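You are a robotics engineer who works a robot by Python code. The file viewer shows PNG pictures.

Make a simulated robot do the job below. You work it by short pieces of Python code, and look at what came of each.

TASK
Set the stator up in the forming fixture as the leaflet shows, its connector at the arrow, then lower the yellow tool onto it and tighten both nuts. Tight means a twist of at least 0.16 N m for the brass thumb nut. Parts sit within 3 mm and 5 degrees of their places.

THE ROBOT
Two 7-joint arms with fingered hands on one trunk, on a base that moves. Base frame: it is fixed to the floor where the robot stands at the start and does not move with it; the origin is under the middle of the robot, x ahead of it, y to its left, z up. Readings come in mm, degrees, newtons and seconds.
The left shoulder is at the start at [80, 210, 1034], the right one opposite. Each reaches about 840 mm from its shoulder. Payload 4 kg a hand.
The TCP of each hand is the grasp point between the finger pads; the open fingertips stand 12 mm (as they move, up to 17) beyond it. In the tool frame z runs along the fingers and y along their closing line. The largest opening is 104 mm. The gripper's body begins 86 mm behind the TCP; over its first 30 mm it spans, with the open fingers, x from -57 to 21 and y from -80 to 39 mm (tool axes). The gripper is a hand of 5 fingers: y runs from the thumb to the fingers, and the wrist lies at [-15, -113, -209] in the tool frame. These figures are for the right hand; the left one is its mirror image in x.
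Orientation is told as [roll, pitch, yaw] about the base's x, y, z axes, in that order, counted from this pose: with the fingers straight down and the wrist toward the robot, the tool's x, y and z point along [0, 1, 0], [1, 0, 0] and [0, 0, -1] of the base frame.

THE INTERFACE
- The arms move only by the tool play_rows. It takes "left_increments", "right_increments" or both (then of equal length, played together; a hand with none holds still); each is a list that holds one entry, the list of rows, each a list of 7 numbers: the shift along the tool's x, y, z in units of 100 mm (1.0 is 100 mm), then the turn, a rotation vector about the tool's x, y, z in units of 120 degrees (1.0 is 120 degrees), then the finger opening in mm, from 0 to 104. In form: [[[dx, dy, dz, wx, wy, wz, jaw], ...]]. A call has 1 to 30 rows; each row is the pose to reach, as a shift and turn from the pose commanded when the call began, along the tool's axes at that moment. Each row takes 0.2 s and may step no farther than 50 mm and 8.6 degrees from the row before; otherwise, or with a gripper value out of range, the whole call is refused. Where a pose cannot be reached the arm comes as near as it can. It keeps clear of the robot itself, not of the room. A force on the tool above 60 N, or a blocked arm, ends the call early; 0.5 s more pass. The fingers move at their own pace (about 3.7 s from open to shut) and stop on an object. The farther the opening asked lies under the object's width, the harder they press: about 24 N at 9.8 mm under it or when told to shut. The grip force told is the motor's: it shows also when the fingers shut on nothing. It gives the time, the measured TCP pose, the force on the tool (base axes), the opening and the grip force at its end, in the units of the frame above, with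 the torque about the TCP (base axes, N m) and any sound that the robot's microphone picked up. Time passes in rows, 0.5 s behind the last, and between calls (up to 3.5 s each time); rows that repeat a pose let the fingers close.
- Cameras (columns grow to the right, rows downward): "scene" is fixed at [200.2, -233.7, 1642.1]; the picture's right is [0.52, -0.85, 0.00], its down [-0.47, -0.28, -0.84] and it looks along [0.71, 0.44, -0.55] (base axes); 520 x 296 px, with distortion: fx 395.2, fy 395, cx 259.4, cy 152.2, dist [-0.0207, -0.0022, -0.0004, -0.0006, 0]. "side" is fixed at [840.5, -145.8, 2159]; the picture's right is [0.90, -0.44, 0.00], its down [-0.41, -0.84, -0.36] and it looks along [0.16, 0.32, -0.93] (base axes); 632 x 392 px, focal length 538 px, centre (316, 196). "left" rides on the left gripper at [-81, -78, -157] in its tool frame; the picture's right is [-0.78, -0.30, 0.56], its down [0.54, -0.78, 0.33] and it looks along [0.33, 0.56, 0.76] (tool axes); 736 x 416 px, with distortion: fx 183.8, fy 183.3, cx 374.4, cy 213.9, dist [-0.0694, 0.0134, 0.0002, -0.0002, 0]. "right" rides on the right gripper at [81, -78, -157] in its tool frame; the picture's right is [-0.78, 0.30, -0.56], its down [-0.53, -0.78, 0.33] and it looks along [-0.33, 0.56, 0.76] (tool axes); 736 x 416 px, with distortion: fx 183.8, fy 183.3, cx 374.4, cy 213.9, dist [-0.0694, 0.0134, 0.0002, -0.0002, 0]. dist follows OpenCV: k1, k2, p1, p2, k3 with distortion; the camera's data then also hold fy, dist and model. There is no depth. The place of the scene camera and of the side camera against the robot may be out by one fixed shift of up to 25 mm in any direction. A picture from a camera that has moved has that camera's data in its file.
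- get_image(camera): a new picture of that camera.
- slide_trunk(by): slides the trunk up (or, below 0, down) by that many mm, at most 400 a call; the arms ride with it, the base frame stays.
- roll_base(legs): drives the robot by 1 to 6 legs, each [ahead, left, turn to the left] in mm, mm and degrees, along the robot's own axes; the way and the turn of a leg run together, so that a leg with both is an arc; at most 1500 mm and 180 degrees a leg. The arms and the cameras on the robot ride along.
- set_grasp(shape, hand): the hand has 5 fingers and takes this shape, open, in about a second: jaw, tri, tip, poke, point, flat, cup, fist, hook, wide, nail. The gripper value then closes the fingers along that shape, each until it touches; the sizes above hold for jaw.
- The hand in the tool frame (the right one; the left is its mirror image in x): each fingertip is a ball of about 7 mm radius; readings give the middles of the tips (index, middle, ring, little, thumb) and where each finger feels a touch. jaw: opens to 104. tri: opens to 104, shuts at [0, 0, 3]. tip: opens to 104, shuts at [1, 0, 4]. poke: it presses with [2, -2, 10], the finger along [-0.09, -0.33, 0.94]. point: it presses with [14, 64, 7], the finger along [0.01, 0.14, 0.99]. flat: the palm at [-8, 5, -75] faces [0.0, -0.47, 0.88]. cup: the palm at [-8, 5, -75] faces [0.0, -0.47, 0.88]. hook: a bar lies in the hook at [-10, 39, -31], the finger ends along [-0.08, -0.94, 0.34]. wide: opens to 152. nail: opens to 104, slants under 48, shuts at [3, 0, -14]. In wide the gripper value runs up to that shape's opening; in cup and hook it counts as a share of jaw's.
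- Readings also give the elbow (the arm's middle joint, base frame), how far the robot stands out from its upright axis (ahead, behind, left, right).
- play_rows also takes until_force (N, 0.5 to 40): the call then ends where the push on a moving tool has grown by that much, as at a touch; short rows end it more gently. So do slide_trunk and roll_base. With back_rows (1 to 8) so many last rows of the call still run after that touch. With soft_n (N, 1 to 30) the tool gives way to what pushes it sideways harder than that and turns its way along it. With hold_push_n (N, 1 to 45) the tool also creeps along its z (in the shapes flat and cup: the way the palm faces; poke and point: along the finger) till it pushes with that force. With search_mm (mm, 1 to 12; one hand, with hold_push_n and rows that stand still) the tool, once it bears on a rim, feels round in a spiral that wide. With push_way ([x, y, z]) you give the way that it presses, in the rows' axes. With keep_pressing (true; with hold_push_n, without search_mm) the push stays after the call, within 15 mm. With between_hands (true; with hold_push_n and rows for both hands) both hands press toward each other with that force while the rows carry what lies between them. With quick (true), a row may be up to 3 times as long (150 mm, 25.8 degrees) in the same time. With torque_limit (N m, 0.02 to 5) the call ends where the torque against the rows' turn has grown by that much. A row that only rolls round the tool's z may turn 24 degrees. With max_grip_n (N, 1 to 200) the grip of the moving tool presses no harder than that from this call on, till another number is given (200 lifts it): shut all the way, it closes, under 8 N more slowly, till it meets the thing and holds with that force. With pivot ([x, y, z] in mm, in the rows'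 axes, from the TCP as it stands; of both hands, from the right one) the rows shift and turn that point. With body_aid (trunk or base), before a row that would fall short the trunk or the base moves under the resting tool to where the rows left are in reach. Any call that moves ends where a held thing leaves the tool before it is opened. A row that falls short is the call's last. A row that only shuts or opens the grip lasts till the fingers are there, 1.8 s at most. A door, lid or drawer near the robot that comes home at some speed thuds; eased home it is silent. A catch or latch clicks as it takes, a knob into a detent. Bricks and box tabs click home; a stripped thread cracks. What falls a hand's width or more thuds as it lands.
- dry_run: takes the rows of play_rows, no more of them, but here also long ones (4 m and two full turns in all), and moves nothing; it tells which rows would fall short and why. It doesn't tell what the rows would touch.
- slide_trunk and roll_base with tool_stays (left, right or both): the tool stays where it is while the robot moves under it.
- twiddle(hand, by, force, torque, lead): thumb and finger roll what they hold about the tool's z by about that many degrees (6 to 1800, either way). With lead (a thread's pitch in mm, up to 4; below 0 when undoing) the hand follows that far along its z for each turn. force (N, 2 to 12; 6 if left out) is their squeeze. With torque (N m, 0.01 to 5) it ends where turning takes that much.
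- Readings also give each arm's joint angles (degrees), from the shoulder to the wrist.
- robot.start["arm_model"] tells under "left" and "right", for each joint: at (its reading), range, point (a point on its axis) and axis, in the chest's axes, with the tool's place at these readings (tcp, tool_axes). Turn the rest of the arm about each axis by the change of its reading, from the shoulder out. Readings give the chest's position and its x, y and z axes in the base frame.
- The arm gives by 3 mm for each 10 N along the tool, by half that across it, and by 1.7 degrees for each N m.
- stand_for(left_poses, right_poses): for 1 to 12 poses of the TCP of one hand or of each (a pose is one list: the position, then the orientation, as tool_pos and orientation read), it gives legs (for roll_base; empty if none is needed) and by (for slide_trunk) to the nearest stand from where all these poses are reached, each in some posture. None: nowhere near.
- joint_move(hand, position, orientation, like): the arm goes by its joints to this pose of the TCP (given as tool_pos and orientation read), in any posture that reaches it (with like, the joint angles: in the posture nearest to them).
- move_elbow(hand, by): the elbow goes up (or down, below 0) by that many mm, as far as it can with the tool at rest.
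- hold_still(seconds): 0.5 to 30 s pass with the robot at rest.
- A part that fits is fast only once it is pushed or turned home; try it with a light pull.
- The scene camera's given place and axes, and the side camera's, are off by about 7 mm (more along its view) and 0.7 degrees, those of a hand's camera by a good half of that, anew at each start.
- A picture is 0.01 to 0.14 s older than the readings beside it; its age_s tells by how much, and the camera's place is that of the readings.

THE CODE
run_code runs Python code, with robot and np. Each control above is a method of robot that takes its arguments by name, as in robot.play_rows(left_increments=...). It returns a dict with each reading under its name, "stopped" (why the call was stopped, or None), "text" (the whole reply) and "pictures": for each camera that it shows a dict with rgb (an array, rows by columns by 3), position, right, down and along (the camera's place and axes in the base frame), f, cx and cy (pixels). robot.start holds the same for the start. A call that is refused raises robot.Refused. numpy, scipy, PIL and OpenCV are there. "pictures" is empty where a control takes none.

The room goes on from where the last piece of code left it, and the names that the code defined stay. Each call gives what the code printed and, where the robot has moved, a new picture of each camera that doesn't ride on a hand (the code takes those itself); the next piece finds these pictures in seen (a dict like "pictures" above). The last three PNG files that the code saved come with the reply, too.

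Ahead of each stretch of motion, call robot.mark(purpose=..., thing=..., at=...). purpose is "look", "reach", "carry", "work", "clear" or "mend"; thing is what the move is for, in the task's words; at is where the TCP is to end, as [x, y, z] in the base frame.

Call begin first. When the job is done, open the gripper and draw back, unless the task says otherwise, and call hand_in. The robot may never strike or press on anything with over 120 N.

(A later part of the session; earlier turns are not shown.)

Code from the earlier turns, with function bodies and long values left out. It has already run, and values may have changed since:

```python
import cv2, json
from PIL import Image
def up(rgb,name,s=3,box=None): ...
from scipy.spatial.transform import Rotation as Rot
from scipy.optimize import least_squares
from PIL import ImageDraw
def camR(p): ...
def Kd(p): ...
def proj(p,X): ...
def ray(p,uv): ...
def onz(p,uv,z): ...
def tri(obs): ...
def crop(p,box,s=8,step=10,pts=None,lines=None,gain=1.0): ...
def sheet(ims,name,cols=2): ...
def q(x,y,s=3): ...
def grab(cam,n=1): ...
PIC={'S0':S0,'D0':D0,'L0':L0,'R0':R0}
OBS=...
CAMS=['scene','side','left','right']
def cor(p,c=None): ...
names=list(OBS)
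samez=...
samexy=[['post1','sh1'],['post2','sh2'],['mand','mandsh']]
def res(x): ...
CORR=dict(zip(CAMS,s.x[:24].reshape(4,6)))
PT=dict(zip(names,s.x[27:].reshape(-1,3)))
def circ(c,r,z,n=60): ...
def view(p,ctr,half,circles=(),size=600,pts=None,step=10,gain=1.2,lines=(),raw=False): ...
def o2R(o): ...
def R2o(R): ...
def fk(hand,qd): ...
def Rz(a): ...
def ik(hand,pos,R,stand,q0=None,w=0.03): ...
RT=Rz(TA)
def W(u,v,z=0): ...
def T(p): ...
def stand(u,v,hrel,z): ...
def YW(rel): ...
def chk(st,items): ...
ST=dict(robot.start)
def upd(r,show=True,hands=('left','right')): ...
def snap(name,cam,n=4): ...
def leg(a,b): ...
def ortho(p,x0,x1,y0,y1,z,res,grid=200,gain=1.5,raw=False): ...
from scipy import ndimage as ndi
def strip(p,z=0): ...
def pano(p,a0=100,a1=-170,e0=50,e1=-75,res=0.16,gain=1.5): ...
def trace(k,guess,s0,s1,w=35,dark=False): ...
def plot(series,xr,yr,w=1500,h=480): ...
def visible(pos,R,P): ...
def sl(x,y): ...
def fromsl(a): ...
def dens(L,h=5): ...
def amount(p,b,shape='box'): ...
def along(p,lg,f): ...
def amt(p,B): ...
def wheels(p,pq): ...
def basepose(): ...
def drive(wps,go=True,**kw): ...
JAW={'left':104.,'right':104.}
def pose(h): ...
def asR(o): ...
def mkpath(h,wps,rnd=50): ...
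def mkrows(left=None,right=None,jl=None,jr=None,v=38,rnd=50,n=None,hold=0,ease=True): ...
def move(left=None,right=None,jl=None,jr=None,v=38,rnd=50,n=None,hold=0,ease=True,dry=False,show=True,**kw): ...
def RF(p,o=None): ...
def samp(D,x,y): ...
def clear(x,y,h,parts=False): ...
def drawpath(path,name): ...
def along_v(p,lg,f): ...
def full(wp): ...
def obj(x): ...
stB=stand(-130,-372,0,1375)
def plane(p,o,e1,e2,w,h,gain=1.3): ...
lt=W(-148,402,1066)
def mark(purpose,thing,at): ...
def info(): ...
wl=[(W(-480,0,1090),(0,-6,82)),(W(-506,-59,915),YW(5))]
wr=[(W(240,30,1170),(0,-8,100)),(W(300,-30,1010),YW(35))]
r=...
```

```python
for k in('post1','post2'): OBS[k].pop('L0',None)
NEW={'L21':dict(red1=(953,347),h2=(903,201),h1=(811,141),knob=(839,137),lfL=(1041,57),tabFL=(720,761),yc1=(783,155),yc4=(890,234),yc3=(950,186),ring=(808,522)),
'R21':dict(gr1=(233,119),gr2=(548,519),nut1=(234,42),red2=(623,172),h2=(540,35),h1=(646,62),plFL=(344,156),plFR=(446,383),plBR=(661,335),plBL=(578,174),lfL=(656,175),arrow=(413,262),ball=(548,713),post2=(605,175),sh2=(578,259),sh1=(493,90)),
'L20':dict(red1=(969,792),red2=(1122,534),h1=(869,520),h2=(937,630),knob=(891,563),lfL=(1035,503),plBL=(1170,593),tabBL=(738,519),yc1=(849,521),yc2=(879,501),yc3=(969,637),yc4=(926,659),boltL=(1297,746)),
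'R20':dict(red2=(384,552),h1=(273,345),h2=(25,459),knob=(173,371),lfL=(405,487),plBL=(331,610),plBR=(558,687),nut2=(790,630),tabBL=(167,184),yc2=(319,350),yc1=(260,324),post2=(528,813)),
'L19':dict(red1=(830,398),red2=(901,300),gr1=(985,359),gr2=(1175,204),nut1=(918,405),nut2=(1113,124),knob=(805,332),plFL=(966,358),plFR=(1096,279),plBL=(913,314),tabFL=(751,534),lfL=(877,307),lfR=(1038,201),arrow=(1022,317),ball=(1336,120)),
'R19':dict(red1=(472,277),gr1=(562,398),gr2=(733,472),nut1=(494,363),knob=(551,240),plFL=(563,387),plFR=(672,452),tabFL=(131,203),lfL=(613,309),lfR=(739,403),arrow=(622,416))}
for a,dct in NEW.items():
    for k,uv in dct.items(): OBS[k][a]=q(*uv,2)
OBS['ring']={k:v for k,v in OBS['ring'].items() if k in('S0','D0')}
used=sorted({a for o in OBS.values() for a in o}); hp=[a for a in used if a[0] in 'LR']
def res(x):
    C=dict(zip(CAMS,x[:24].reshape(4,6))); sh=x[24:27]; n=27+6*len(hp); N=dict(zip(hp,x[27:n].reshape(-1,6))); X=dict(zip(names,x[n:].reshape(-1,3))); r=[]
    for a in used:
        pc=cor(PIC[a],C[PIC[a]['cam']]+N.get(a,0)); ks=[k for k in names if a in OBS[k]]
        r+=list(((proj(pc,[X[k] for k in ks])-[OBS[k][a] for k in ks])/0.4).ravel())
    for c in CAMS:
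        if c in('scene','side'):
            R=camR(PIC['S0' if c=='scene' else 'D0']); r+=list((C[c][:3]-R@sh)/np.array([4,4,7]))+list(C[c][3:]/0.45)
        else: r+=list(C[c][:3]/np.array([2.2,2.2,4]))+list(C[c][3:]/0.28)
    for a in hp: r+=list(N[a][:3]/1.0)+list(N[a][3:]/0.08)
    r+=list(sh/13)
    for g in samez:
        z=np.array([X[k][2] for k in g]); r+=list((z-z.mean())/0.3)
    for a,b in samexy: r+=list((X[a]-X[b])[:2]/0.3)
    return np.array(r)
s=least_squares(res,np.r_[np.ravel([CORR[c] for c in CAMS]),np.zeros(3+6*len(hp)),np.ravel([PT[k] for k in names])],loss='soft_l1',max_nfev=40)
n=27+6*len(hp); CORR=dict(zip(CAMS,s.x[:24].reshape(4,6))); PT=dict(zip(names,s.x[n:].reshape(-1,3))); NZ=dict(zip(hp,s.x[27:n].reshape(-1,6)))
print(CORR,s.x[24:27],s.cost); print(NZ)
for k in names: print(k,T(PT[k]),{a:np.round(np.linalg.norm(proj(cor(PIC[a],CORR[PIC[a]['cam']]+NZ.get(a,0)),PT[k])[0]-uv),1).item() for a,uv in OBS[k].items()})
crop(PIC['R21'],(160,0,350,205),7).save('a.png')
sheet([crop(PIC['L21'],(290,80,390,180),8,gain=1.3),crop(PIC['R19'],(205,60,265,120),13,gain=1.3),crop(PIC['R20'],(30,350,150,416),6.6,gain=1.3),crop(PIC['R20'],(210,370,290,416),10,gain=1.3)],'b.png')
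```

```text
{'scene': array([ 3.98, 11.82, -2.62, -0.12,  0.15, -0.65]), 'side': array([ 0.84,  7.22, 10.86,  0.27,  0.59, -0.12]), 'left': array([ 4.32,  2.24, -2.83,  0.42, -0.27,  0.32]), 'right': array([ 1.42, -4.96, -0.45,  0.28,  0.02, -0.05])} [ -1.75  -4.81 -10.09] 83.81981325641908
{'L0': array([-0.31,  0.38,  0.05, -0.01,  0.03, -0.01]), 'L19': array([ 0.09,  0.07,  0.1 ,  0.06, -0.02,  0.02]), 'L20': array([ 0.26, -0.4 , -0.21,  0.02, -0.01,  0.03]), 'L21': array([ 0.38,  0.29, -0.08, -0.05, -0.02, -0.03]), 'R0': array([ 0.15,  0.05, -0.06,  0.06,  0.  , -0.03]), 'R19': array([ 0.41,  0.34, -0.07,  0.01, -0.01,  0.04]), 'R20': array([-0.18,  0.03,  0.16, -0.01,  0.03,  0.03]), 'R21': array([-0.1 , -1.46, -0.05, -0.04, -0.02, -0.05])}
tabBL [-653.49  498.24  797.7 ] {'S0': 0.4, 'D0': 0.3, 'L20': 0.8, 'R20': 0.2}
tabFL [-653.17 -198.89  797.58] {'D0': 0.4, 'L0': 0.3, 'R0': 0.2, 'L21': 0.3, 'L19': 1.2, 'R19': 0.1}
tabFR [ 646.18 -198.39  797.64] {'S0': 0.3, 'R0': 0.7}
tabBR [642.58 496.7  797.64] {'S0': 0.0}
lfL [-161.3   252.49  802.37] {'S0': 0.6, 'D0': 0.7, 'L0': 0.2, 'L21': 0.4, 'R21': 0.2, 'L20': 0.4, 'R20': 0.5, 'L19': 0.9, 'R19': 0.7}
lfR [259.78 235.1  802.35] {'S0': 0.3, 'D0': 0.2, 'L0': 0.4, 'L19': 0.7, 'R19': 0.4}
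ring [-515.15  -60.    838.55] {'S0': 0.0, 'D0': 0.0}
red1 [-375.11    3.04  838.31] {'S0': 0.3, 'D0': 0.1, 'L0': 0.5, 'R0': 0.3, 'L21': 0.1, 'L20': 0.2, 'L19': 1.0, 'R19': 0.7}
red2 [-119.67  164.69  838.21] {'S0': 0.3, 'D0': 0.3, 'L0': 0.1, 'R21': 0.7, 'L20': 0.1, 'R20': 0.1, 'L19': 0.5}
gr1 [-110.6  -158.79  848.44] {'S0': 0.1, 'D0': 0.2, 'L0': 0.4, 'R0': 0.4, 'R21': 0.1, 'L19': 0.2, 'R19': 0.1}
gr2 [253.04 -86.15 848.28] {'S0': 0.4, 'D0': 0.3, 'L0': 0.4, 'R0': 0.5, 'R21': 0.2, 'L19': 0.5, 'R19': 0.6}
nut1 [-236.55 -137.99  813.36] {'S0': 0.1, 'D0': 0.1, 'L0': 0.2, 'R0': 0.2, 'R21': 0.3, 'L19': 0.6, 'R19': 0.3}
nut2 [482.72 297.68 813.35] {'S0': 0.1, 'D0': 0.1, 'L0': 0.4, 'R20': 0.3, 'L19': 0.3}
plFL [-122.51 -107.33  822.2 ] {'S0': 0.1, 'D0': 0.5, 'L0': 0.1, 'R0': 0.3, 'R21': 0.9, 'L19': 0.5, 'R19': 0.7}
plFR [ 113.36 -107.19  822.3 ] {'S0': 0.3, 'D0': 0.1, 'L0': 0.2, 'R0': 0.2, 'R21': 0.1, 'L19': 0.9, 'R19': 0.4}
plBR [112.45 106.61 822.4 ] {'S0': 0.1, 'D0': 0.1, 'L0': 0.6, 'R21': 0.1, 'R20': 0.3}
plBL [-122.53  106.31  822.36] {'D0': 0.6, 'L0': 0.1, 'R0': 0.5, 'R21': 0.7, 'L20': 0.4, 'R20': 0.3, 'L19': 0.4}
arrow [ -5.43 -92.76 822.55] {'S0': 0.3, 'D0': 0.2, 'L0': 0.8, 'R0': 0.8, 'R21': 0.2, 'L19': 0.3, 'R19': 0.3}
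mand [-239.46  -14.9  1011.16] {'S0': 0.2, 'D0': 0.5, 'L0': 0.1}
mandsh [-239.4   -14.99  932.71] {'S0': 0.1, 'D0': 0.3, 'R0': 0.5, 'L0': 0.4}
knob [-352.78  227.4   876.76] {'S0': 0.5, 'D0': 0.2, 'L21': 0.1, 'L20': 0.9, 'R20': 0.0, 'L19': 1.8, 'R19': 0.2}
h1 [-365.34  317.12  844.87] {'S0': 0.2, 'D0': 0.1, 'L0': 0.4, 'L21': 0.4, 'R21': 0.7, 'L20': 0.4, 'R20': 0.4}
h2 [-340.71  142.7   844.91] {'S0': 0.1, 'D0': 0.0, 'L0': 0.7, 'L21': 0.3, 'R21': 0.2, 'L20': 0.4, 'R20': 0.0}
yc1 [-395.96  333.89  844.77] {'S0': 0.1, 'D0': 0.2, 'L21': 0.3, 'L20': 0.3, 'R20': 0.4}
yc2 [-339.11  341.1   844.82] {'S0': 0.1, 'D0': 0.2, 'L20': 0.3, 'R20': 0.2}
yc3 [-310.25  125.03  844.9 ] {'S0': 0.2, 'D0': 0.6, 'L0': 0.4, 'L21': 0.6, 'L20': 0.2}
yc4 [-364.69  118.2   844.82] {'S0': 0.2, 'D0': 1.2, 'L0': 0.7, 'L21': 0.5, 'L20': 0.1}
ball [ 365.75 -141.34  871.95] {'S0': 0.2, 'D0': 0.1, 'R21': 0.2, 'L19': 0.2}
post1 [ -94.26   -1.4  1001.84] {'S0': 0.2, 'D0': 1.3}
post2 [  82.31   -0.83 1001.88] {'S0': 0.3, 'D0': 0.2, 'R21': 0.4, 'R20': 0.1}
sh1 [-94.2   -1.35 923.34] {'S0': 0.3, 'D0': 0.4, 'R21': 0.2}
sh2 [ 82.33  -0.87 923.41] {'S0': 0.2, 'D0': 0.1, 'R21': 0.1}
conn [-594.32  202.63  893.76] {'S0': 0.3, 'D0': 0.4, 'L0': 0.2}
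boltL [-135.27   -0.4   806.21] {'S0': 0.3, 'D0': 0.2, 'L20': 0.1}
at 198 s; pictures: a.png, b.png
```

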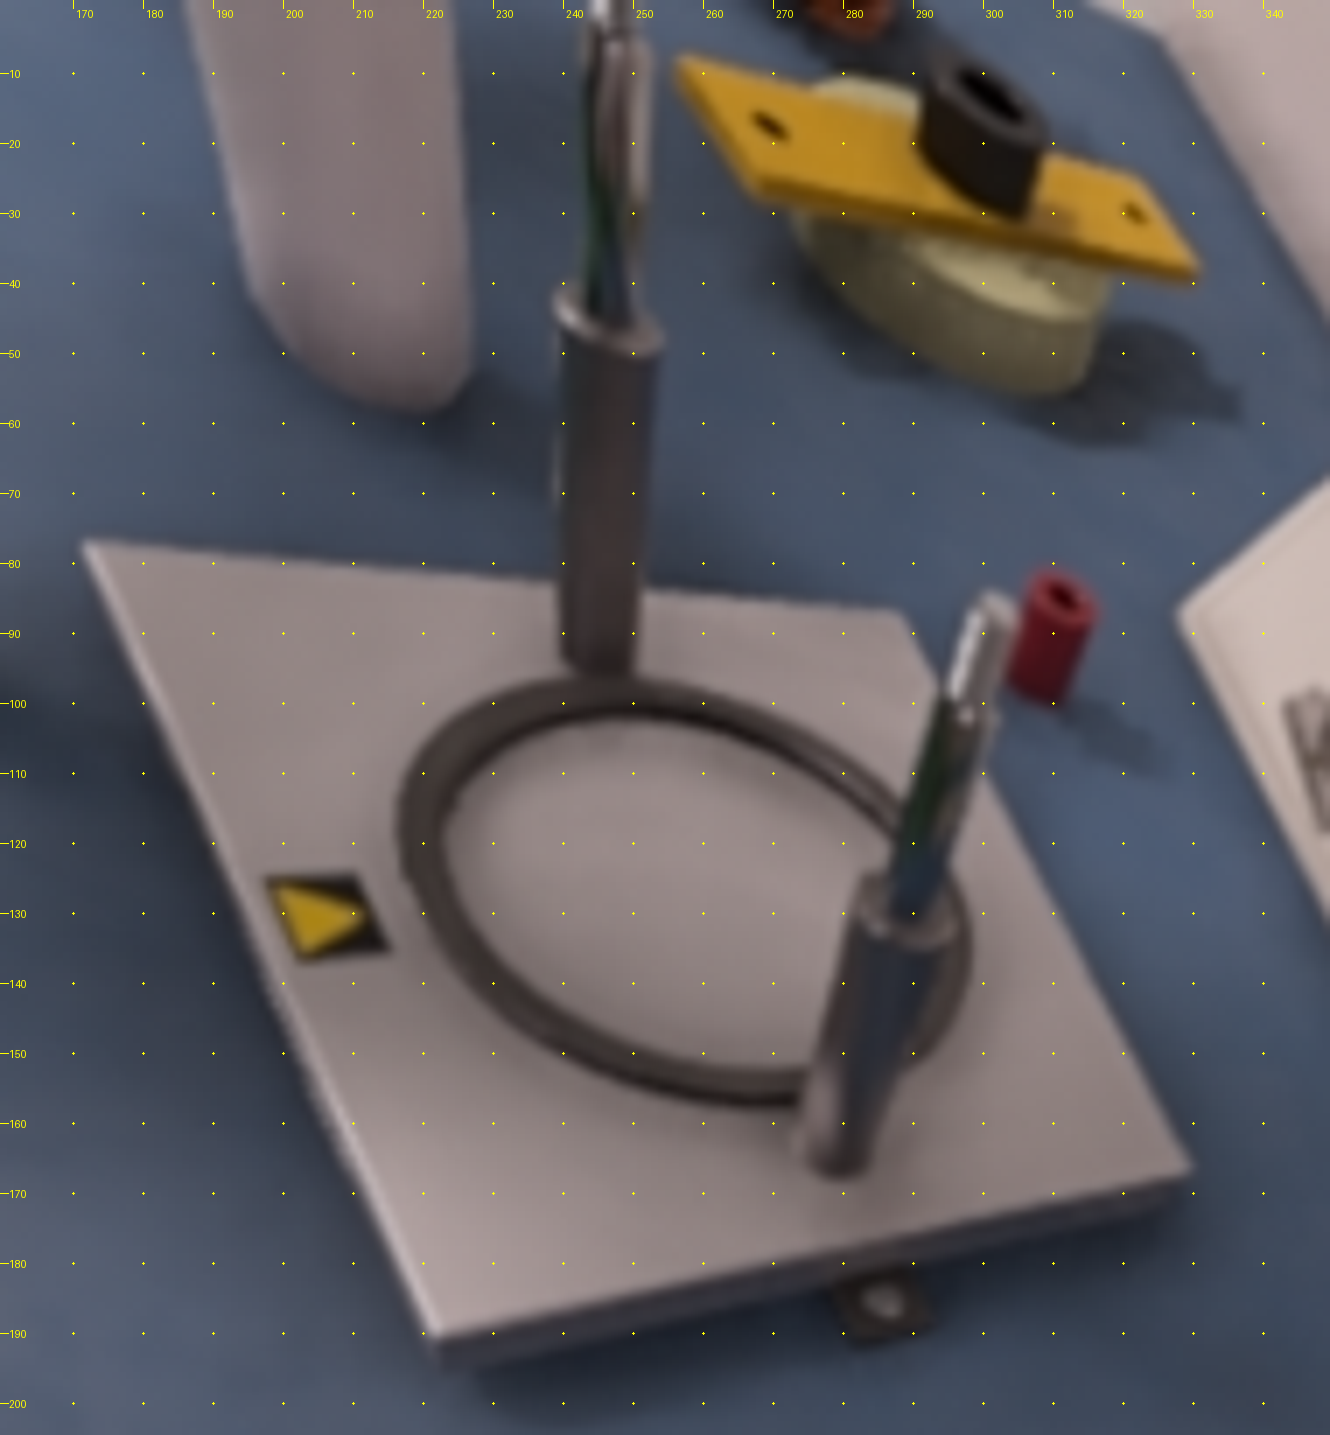

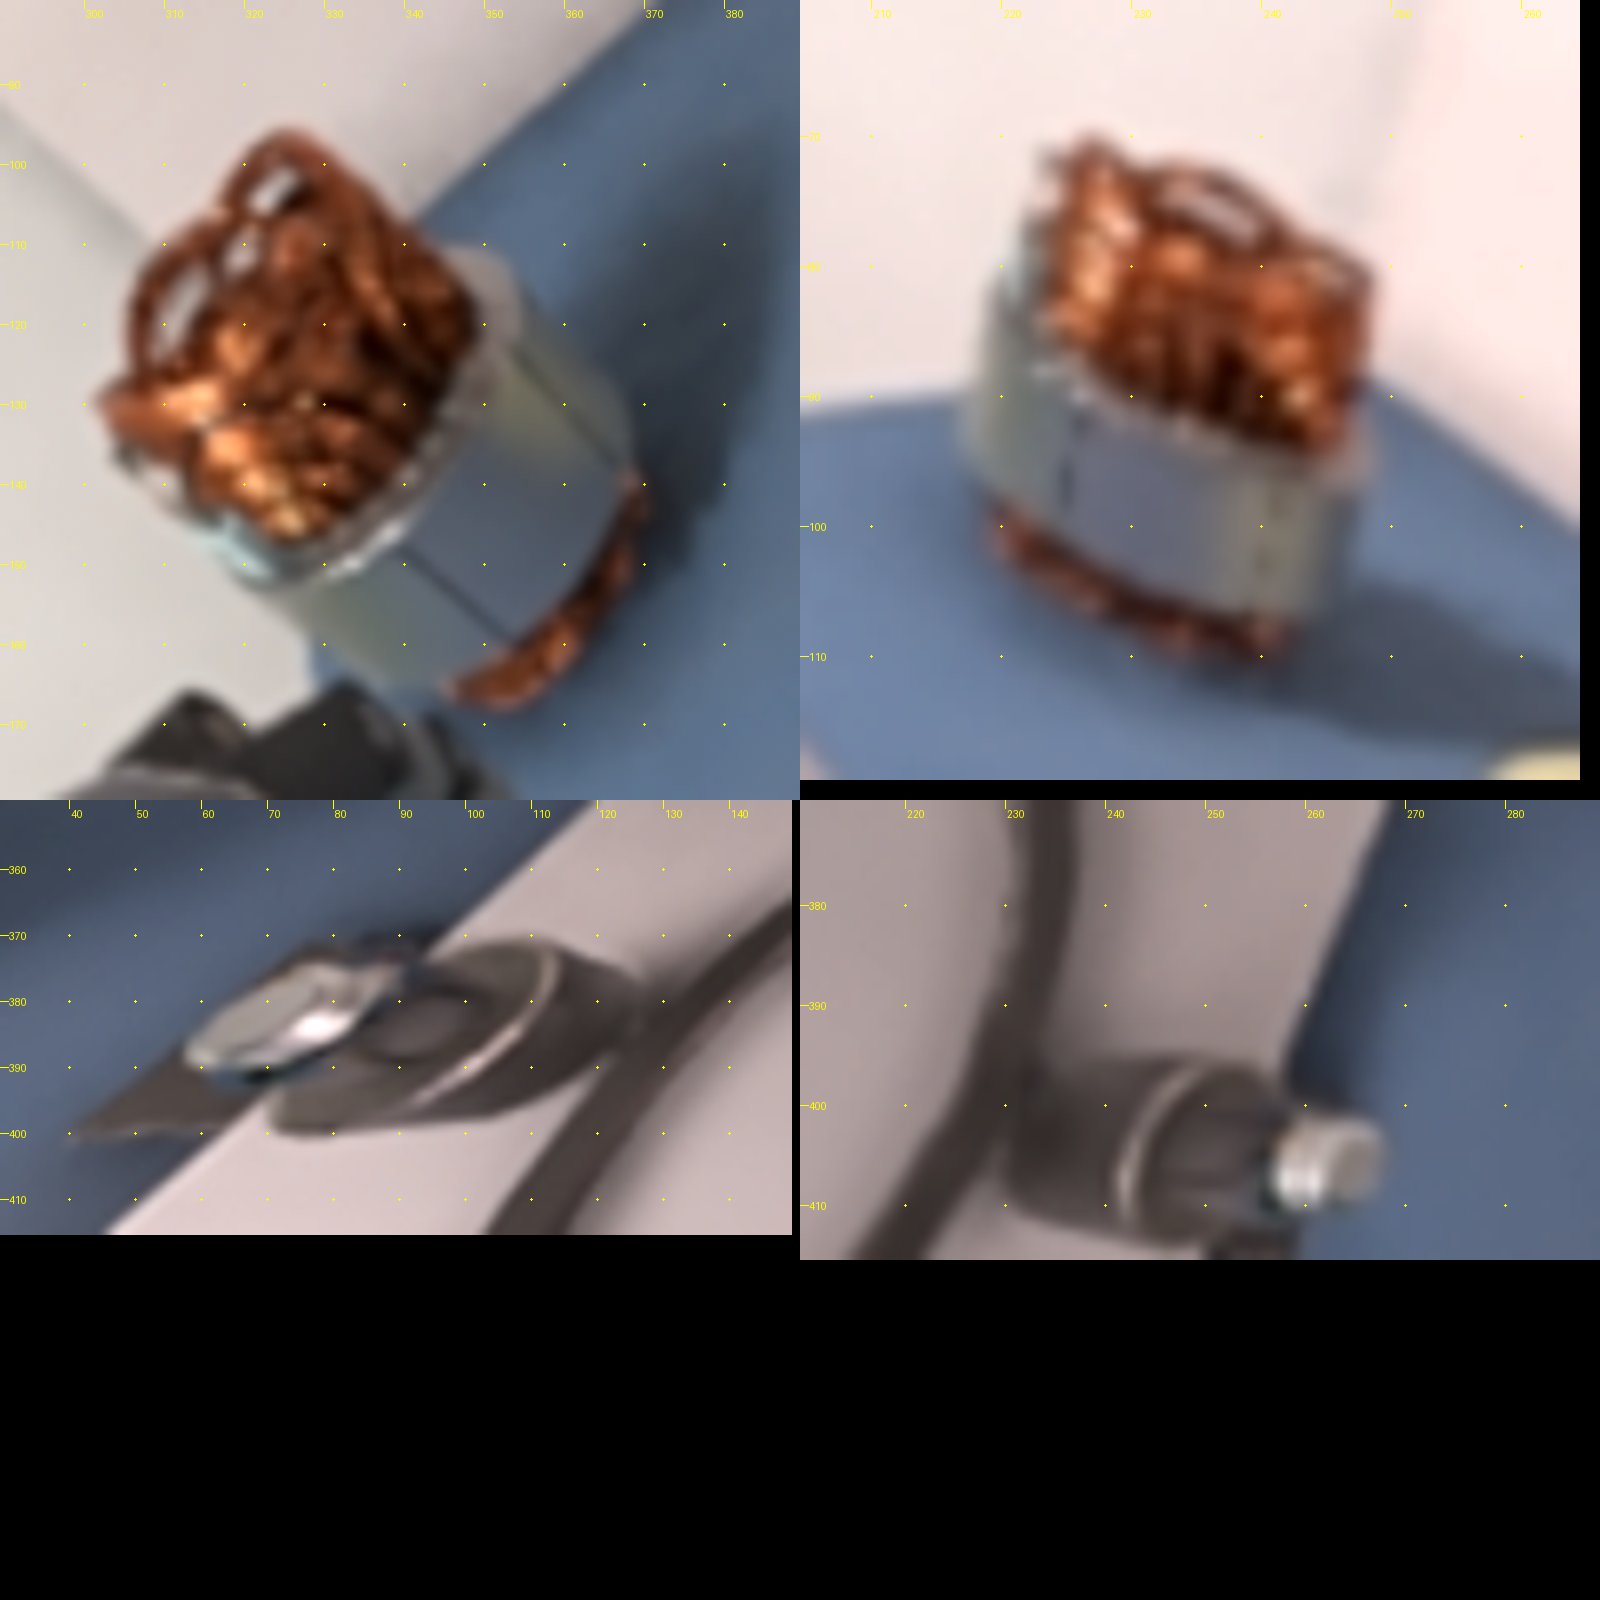

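```python
FC=W(-5.2,-0.6); ZT=798.5; ZP=822.3
for a in NZ: PIC[a]['nz']=NZ[a]
_cor=cor
def cor(p,c=None): return _cor(p,(CORR[p['cam']]+p.get('nz',0)) if c is None else c)
def look(p,ctr,half,lines=(),size=700,gain=1.3,upv=(0,0,1),pts=None):
    p=PIC[p] if isinstance(p,str) else p; pc=cor(p); d=np.array(ctr)-pc['position']; D=np.linalg.norm(d); d/=D
    e1=np.cross(d,upv); e1/=np.linalg.norm(e1); e2=np.cross(d,e1)
    im=plane(p,ctr-half*e1-half*e2,2*half*e1,2*half*e2,size,size,gain); dr=ImageDraw.Draw(im)
    def f(L): V=np.atleast_2d(L)-pc['position']; k=D/(V@d)/half*(size-1)/2; return np.c_[(V@e1)*k,(V@e2)*k]+(size-1)/2
    for L,c in zip(lines,[(0,255,255),(255,0,255),(0,255,0),(255,160,0)]*9):
        for x,y in f(L): dr.ellipse([x-1,y-1,x+1,y+1],fill=c)
    if pts is not None:
        for x,y in f(np.array(pts)): dr.line([x-6,y,x+6,y],fill='red'); dr.line([x,y-6,x,y+6],fill='red')
    return im
def edges(p,P,w=3,minstr=3,sign=0,chan=None):
    uv=proj(cor(p),P); t=np.gradient(uv,axis=0); t/=np.linalg.norm(t,axis=1)[:,None]+1e-9; nrm=np.c_[t[:,1],-t[:,0]]
    o=np.arange(-w-1,w+1.01,0.25); G=uv[:,None]+o[None,:,None]*nrm[:,None]; img=p['rgbf'].astype('f4')
    pr=sum(cv2.remap(img,(G[...,0]+k*t[:,:1]).astype('f4'),(G[...,1]+k*t[:,1:]).astype('f4'),cv2.INTER_CUBIC) for k in(-.7,0,.7))/3
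    g=np.gradient(ndi.gaussian_filter1d(pr,1.5,axis=1),0.25,axis=1)
    m=np.linalg.norm(g,axis=2)/1.73 if chan is None else g@np.array(chan,float)
    if chan is not None: m=np.abs(m) if sign==0 else m*sign
    m[:,np.abs(o)>w]=0; i=m.argmax(1); ar=np.arange(len(i)); i=np.clip(i,1,len(o)-2); a,b,c=m[ar,i-1],m[ar,i],m[ar,i+1]
    off=o[i]+0.125*(a-c)/np.minimum(a-2*b+c,-1e-6)
    ok=(b>minstr)&(a>0)&(c>0)&(uv[:,0]>3)&(uv[:,1]>3)&(uv[:,0]<img.shape[1]-4)&(uv[:,1]<img.shape[0]-4)
    return uv+off[:,None]*nrm,nrm,ok
def efit(model,x0,sig,pics,ws=(4,2.5,1.5),**kw):
    # model(x,campos,key)-> list of (points, keepmask or None)
    x=np.array(x0,float); x0=x.copy(); pcs={k:cor(PIC[k]) for k in pics}
    for w in ws:
        M={}
        for k in pics:
            M[k]=[]
            for P,keep in model(x,pcs[k]['position'],k):
                e,nr,ok=edges(PIC[k],P,w,**kw); M[k].append((e,nr,ok if keep is None else ok&keep))
        def f(x):
            r=[]
            for k in pics:
                for (P,_),(e,nr,ok) in zip(model(x,pcs[k]['position'],k),M[k]): r.append((((proj(pcs[k],P)-e)*nr).sum(1))[ok]/0.3)
            return np.r_[np.concatenate(r),(x-x0)/np.array(sig)]
        s=least_squares(f,x,loss='cauchy'); x=s.x
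    r=f(x)[:-len(x)]*0.3; print('  n',len(r),'median px',np.median(np.abs(r)).round(2)); return x
def C(u,v,r,z,n=72): return circ(W(u,v),r,z,n)
def facing(P,cp):
    c=P[:-1].mean(0); a=(P-c)[:,:2]; b=(cp-P)[:,:2]; return (a*b).sum(1)/np.linalg.norm(a,axis=1)/np.linalg.norm(cp-P,axis=1)
mring=lambda x,cp,k:[(C(*x),None)]
xr=efit(mring,[-510,-59.5,62.5,839],[9,9,9,9],['S0','D0','L21','R19','L19']); print('ring',xr)
xr2=efit(mring,xr,[9,9,.01,9],['L21']); print('ring L21',xr2)
def mrim(x,cp,k):
    u,v,ri,ro,zt=x; A,B_,Cc,Dd=C(u,v,ro,zt),C(u,v,ro,ZP),C(u,v,ri,zt-2),C(u,v,ri,ZP); f=facing(A,cp)
    return [(A,f<0),(B_,f>0),(Cc,f>0),(Dd,f<0)]
xf=efit(mrim,[0,0,64.5,72.5,827],[9,9,9,9,5],['S0','D0','R21','R20','L20','L19','R19']); print('rim',xf)
sheet([look('L21',W(*xr[[0,1,3]]),85,[C(*xr),C(xr[0],xr[1],xr[2],ZT)]),look('R21',W(0,0,825),90,[P[m] for P,m in mrim(xf,cor(PIC['R21'])['position'],0)]),look('R20',W(0,0,825),90),look('L20',W(0,0,825),90)],'a.png')
```

```text
n 294 median px 0.38
ring [-506.38  -59.9    59.89  842.43]
  n 62 median px 0.36
ring L21 [-506.42  -58.53   59.89  842.  ]
  n 793 median px 0.2
rim [ -0.15   0.19  63.82  73.29 831.17]
at 198 s; pictures: a.png
```

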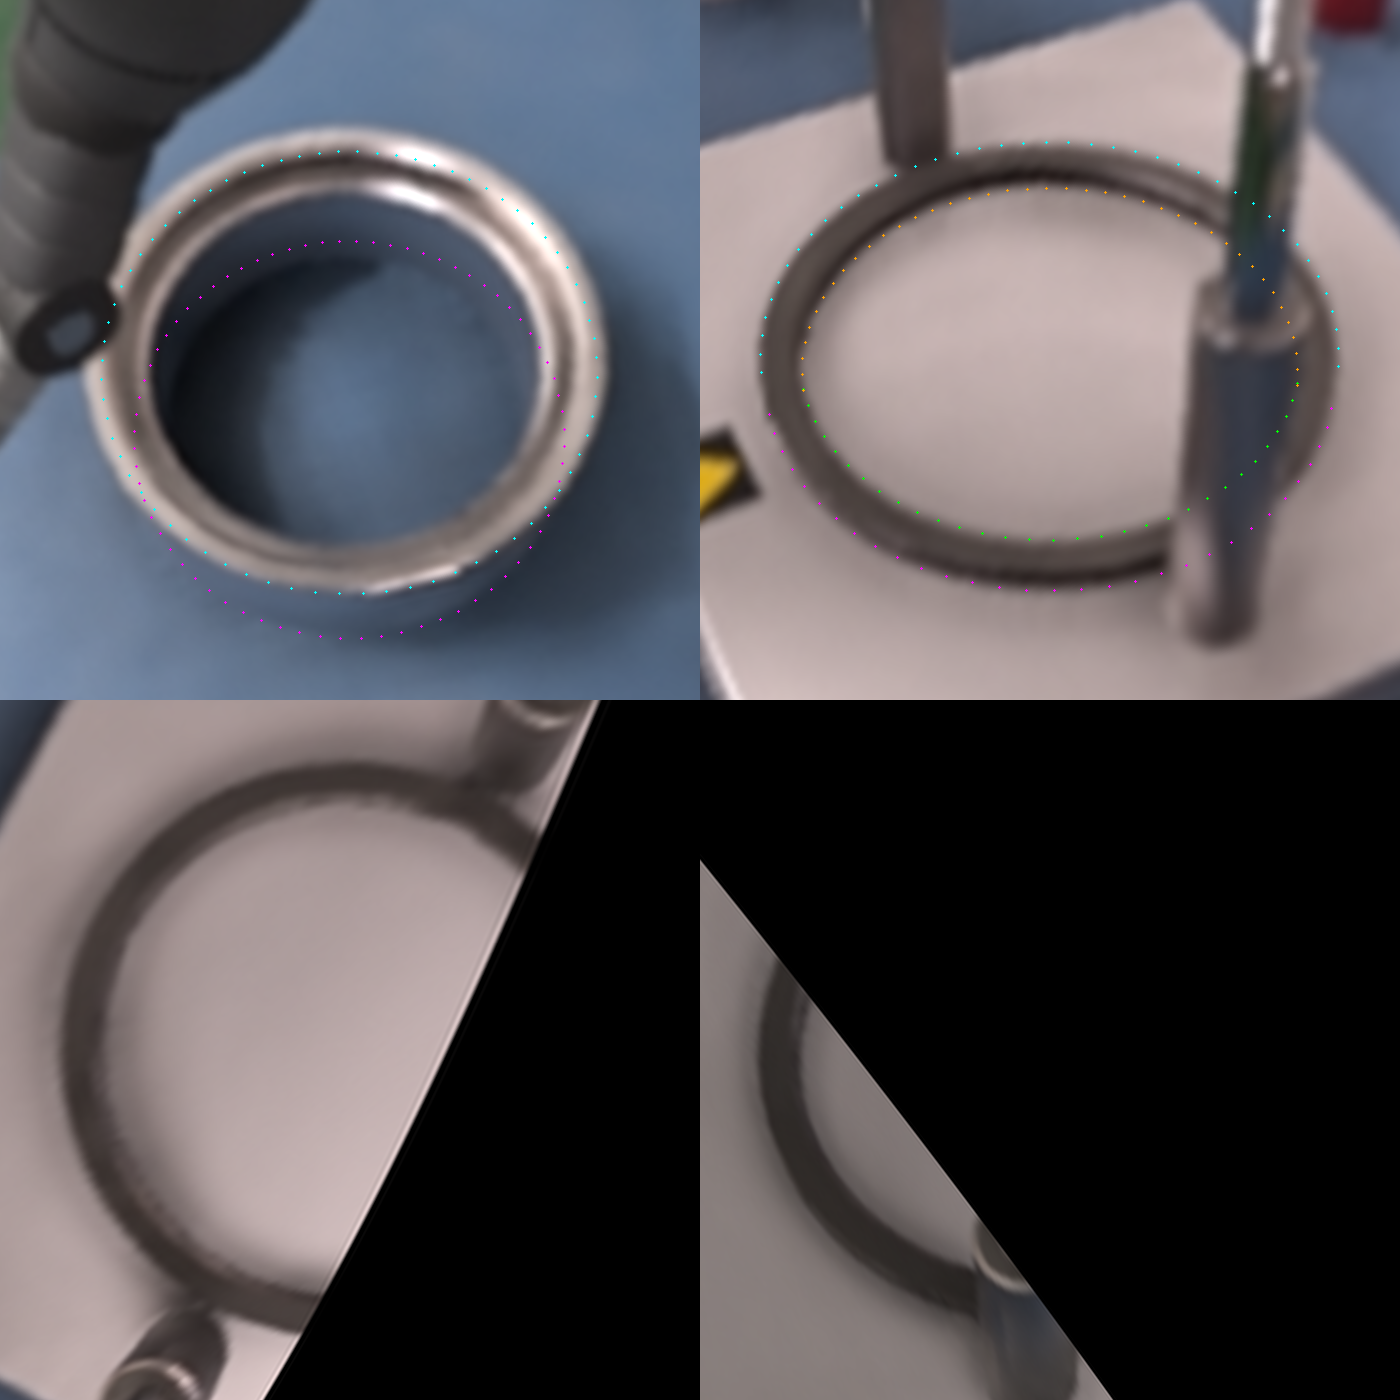

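```python
P=C(-510,-59.5,62.5,839); e,nr,ok=edges(PIC['L21'],P); uv=proj(cor(PIC['L21']),P); OUTS=np.sign(((uv-uv.mean(0))*nr).sum()); print('normal outward',OUTS)
xr=efit(mring,[-510,-59.5,62.5,839],[9,9,9,9],['S0','D0','L21','R19','L19'],ws=(2.5,1.5),chan=[1,0,-.5],sign=-OUTS); print('ring',xr)
xr2=efit(mring,xr,[9,9,.01,9],['L21'],ws=(2,1.5),chan=[1,0,-.5],sign=-OUTS); print('ring L21',xr2)
sheet([look(k,W(*xr[[0,1,3]]),85,[C(*xr),C(xr[0],xr[1],xr[2],ZT)],500) for k in('L21','R19','D0')],'a.png',3)
```

```text
normal outward -1.0
  n 358 median px 0.26
ring [-510.08  -59.15   63.42  842.57]
  n 68 median px 0.18
ring L21 [-510.45  -58.26   63.42  842.29]
at 198 s; pictures: a.png
```

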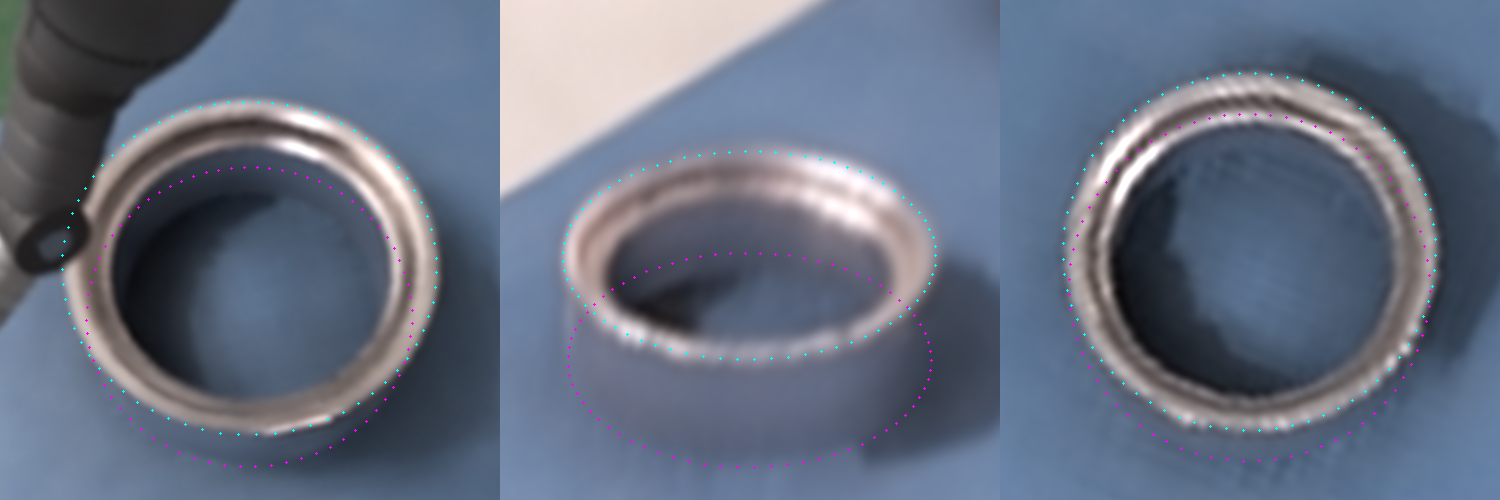

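```python
def grip(h,j,n=2,show=True,**kw):
    r=robot.play_rows(**{h+'_increments':[[[0,0,0,0,0,0,float(j)]]*n]},**kw); JAW[h]=float(j); upd(r,show,[h])
    if show: print('  tips',r[h+'_fingertips'])
    return r
r=move([(W(-505.3,-58.2,819),YW(5))],v=25); info()
F0=np.array(r['left_ft_force'])
r=grip('left',105,3)
snap('L22','left',4)
xr3=efit(mring,xr2,[9,9,.01,9],['L22'],ws=(3,1.5),chan=[1,0,-.5],sign=-OUTS); print('ring',xr3)
look('L22',W(*xr3[[0,1,3]]),120,[C(*xr3)],800).save('a.png')
```

```text
t 199.4 stopped: None {'left_touch': [None, None, None, None, [4.8, -90.0, -16.1]], "left joints allow a turn about the tool's z of": [190.0, -60.0], 'stops so far': 11}
  left [867.2, 238.1, 817.1] [0.3, 0.4, 85.2] F [1.1, 0.7, 3.1] M [-0.23, 0.03, 0.13] open 151.7 grip 0.2 q [74, -14, -11, 88, 34, -58, -73]
elbows uvz [-246. -307. 1089.] [ 161. -265. 1085.] chest [1190.4, -121.6, 1377.1] tcp [-503.88  -59.91  817.1 ] [ 308.15  -27.1  1009.4 ]
t 201.7 stopped: None {'left_mean force': [1.41, -0.65, 0.62], 'left_touch': [None, None, None, None, [5.0, -54.0, -16.0]], 'right_mean force': [-0.01, 0.0, 0.07], "left joints allow a turn about the tool's z of": [190.0, -60.0], 'stops so far': 11}
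  left [866.9, 237.6, 816.7] [0.3, 0.3, 85.2] F [1.6, -0.9, 1.3] M [-0.09, 0.03, 0.12] open 105.3 grip 0.1 q [74, -14, -11, 88, 34, -58, -73]
  tips [[-5.9, 59.4, 2.0], [11.1, 58.6, 3.8], [26.8, 60.0, 0.3], [43.2, 56.6, -19.6], [0.2, -62.6, 0.2]]
  n 9 median px 0.4
ring [-511.53  -61.24   63.42  840.21]
at 202 s; pictures: scene, side, a.png
```

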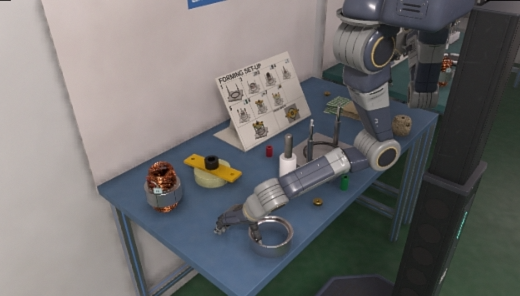

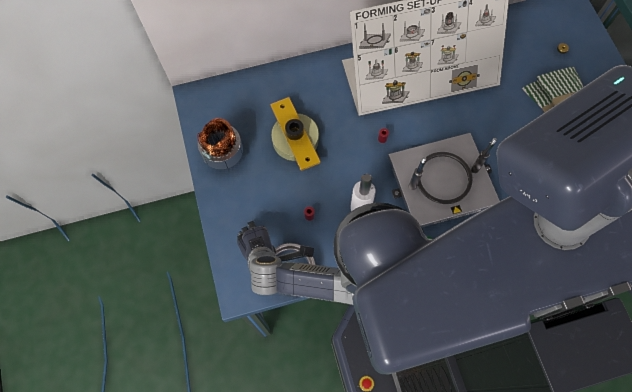

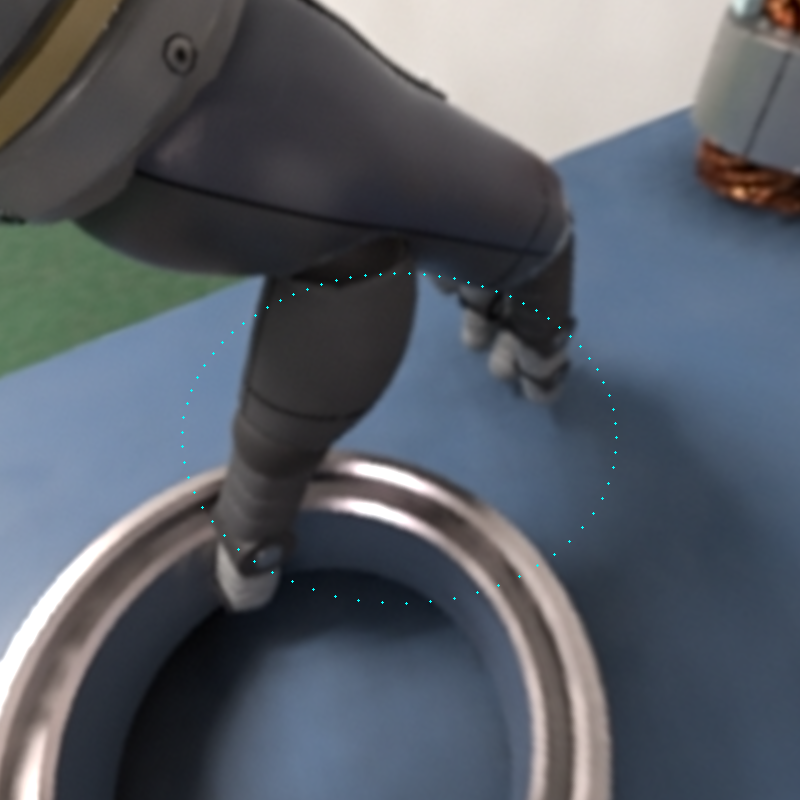

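```python
snap('L22','left',8);snap('S22','scene',8);snap('D22','side',6);snap('R22','right',4)
up(PIC['L22']['rgb'],'a.png',2)
def C3(c,r,rv=(0,0),dz=0,n=72):
    a=np.linspace(0,2*np.pi,n+1); Rm=RT@Rot.from_rotvec(np.radians([rv[0],rv[1],0])).as_matrix()
    return W(*c)+np.c_[r*np.cos(a),r*np.sin(a),np.full(n+1,dz)]@Rm.T
print(T(onz(cor(PIC['S22']),(270.5,231),842)))
sheet([crop(PIC['S22'],(200,185,330,290),8,gain=1.3),crop(PIC['D22'],(220,200,350,305),8,gain=1.3)],'b.png')
```

```text
[-456.79 -130.34  842.  ]
at 202 s; pictures: a.png
```

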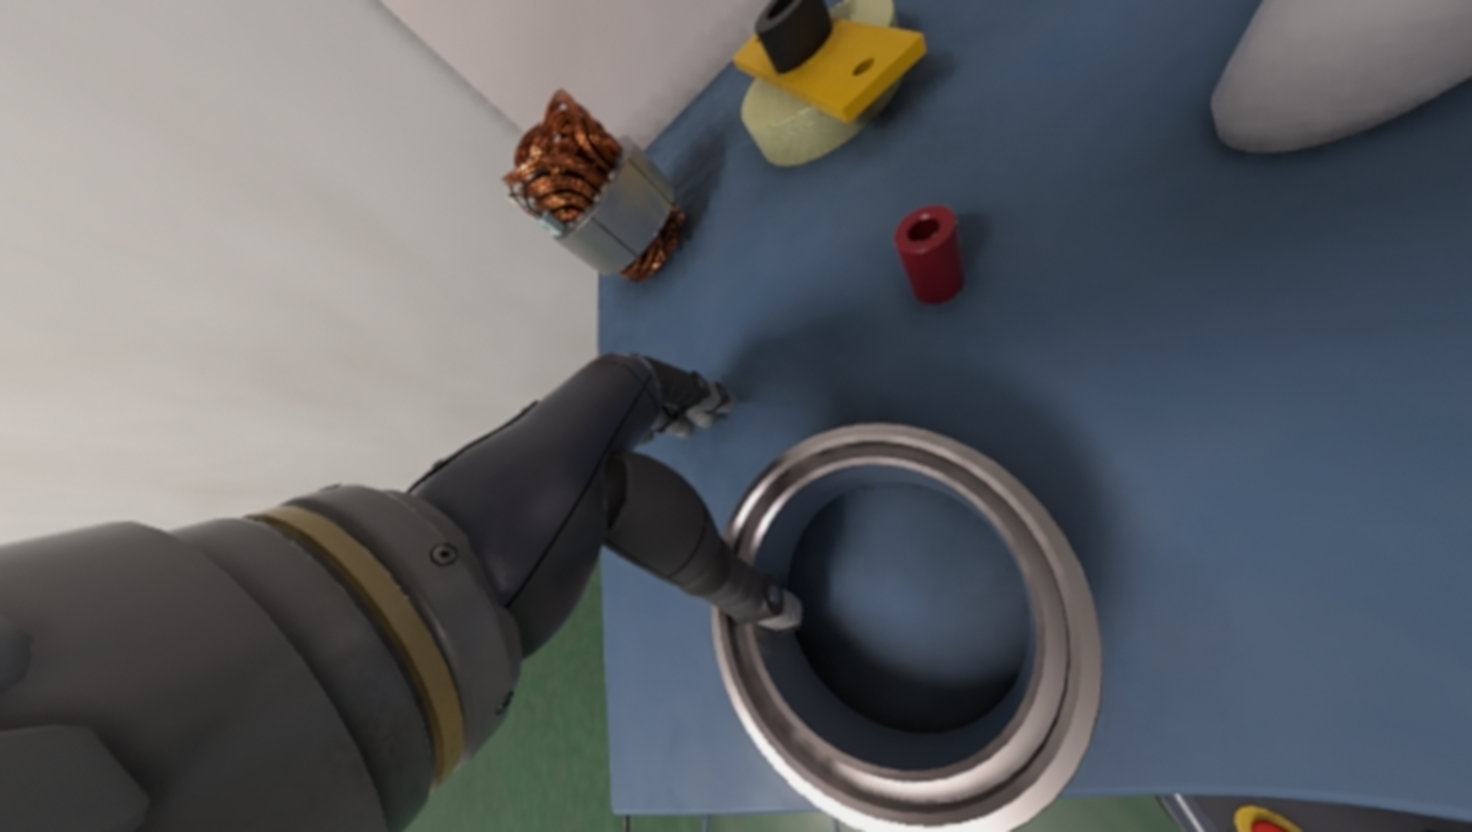

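```python
mring3=lambda x,cp,k:[(C3(x[:3],x[3],x[4:6]),None)]
xr=efit(mring3,[-457,-130,842.4,63.2,0,0],[20,20,5,.3,3,3],['S22','L22'],ws=(6,3,1.5),chan=[1,0,-.5],sign=-OUTS); print('ring',xr)
sheet([look(k,W(*xr[:3]),85,[C3(xr[:3],xr[3],xr[4:6]),C3(xr[:3],50.5,xr[4:6],-8),C3(xr[:3],57,xr[4:6],-8)],800) for k in('L22','S22')],'a.png')
tp=T(ST['left_tool_pos']); g=np.array([xr[0]+6,xr[1]-56.5,820.5])
wl=[(W(tp[0]+5,tp[1]-3,tp[2]+12),None),(W(tp[0]+10,tp[1]-10,880),None),(W(g[0],g[1],875),YW(0))]
move(wl,jl=46,dry=True,rnd=15)
```

```text
n 117 median px 0.23
ring [-457.39 -127.97  842.35   63.01    0.32    0.12]
7 rows; every row is in reach
left fingertips at the last pose, as now bent (base frame): [[913.0, 163.0, 872.0], [896.0, 166.0, 871.0], [880.0, 170.0, 875.0], [864.0, 170.0, 894.0], [885.0, 44.0, 875.0]]
at 202 s; pictures: scene, side, a.png
```

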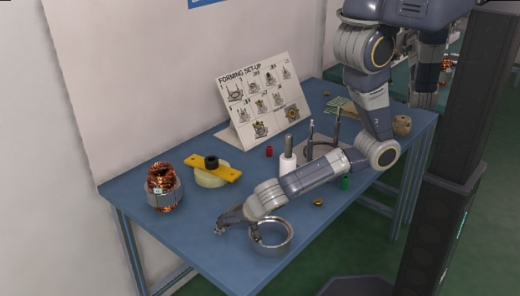

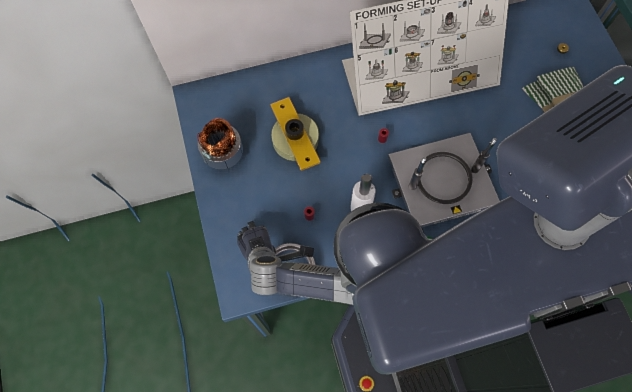

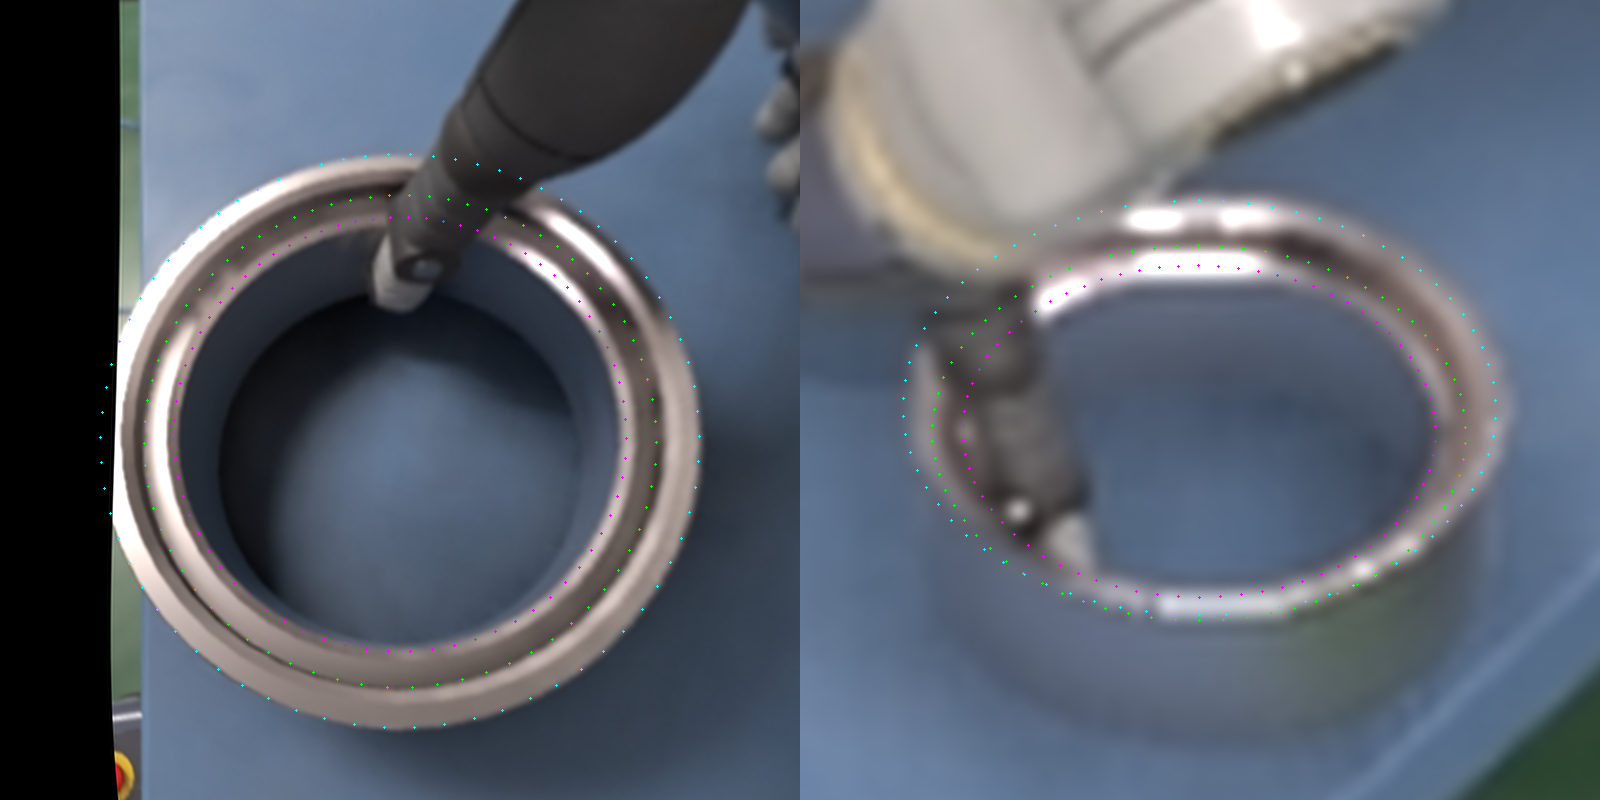

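```python
g=np.array([xr[0]+11,xr[1]-54.5,821])
mark('mend','support ring',W(*g))
wl=[(W(tp[0]+6,tp[1]-5,tp[2]+12),None),(W(tp[0]+10,tp[1]-12,885),None),(W(g[0],g[1],880),YW(0)),(W(g[0],g[1],862),YW(0))]
r=move(wl,jl=60,rnd=15,v=30); info(); print(r['left_fingertips'])
r=move([(W(*g),YW(0))],v=8,until_force=3); info()
snap('L23','left',4)
xr=efit(mring3,xr,[20,20,1,.3,1,1],['L23'],ws=(4,2,1.5),chan=[1,0,-.5],sign=-OUTS); print('ring',xr)
look('L23',W(*xr[:3]),120,[C3(xr[:3],xr[3],xr[4:6])],800).save('a.png')
```

```text
t 203.9 stopped: None {"left joints allow a turn about the tool's z of": [80.0, -70.0], 'stops so far': 11}
  left [901.3, 108.4, 862.1] [0.0, 0.0, 79.7] F [0.1, 1.3, 0.1] M [-0.01, 0.0, 0.03] open 60.9 grip 0.1 q [78, -30, 10, 106, 43, -77, -97]
elbows uvz [-170. -308. 1124.] [ 164. -268. 1085.] chest [1190.1, -121.9, 1377.0] tcp [-447.56 -181.62  862.1 ] [ 307.94  -27.04 1009.5 ]
[[-6.1, 36.6, 4.5], [11.5, 36.9, 4.6], [26.9, 38.7, -0.1], [42.1, 40.1, -13.1], [-0.1, -37.9, 2.7]]
t 206.2 stopped: None {"left joints allow a turn about the tool's z of": [120.0, -70.0], 'stops so far': 11}
  left [902.9, 105.9, 821.5] [-0.2, 0.2, 79.8] F [-1.4, -0.2, -0.6] M [0.02, -0.01, -0.04] open 60.9 grip 0.1 q [79, -29, 9, 97, 44, -72, -102]
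elbows uvz [-175. -306. 1123.] [ 164. -267. 1087.] chest [1190.1, -122.0, 1376.6] tcp [-445.55 -183.8   821.5 ] [ 307.96  -27.14 1009.5 ]
  n 44 median px 0.08
ring [-455.69 -128.08  840.34   62.92    0.2    -1.16]
at 206 s; pictures: scene, side, a.png
```

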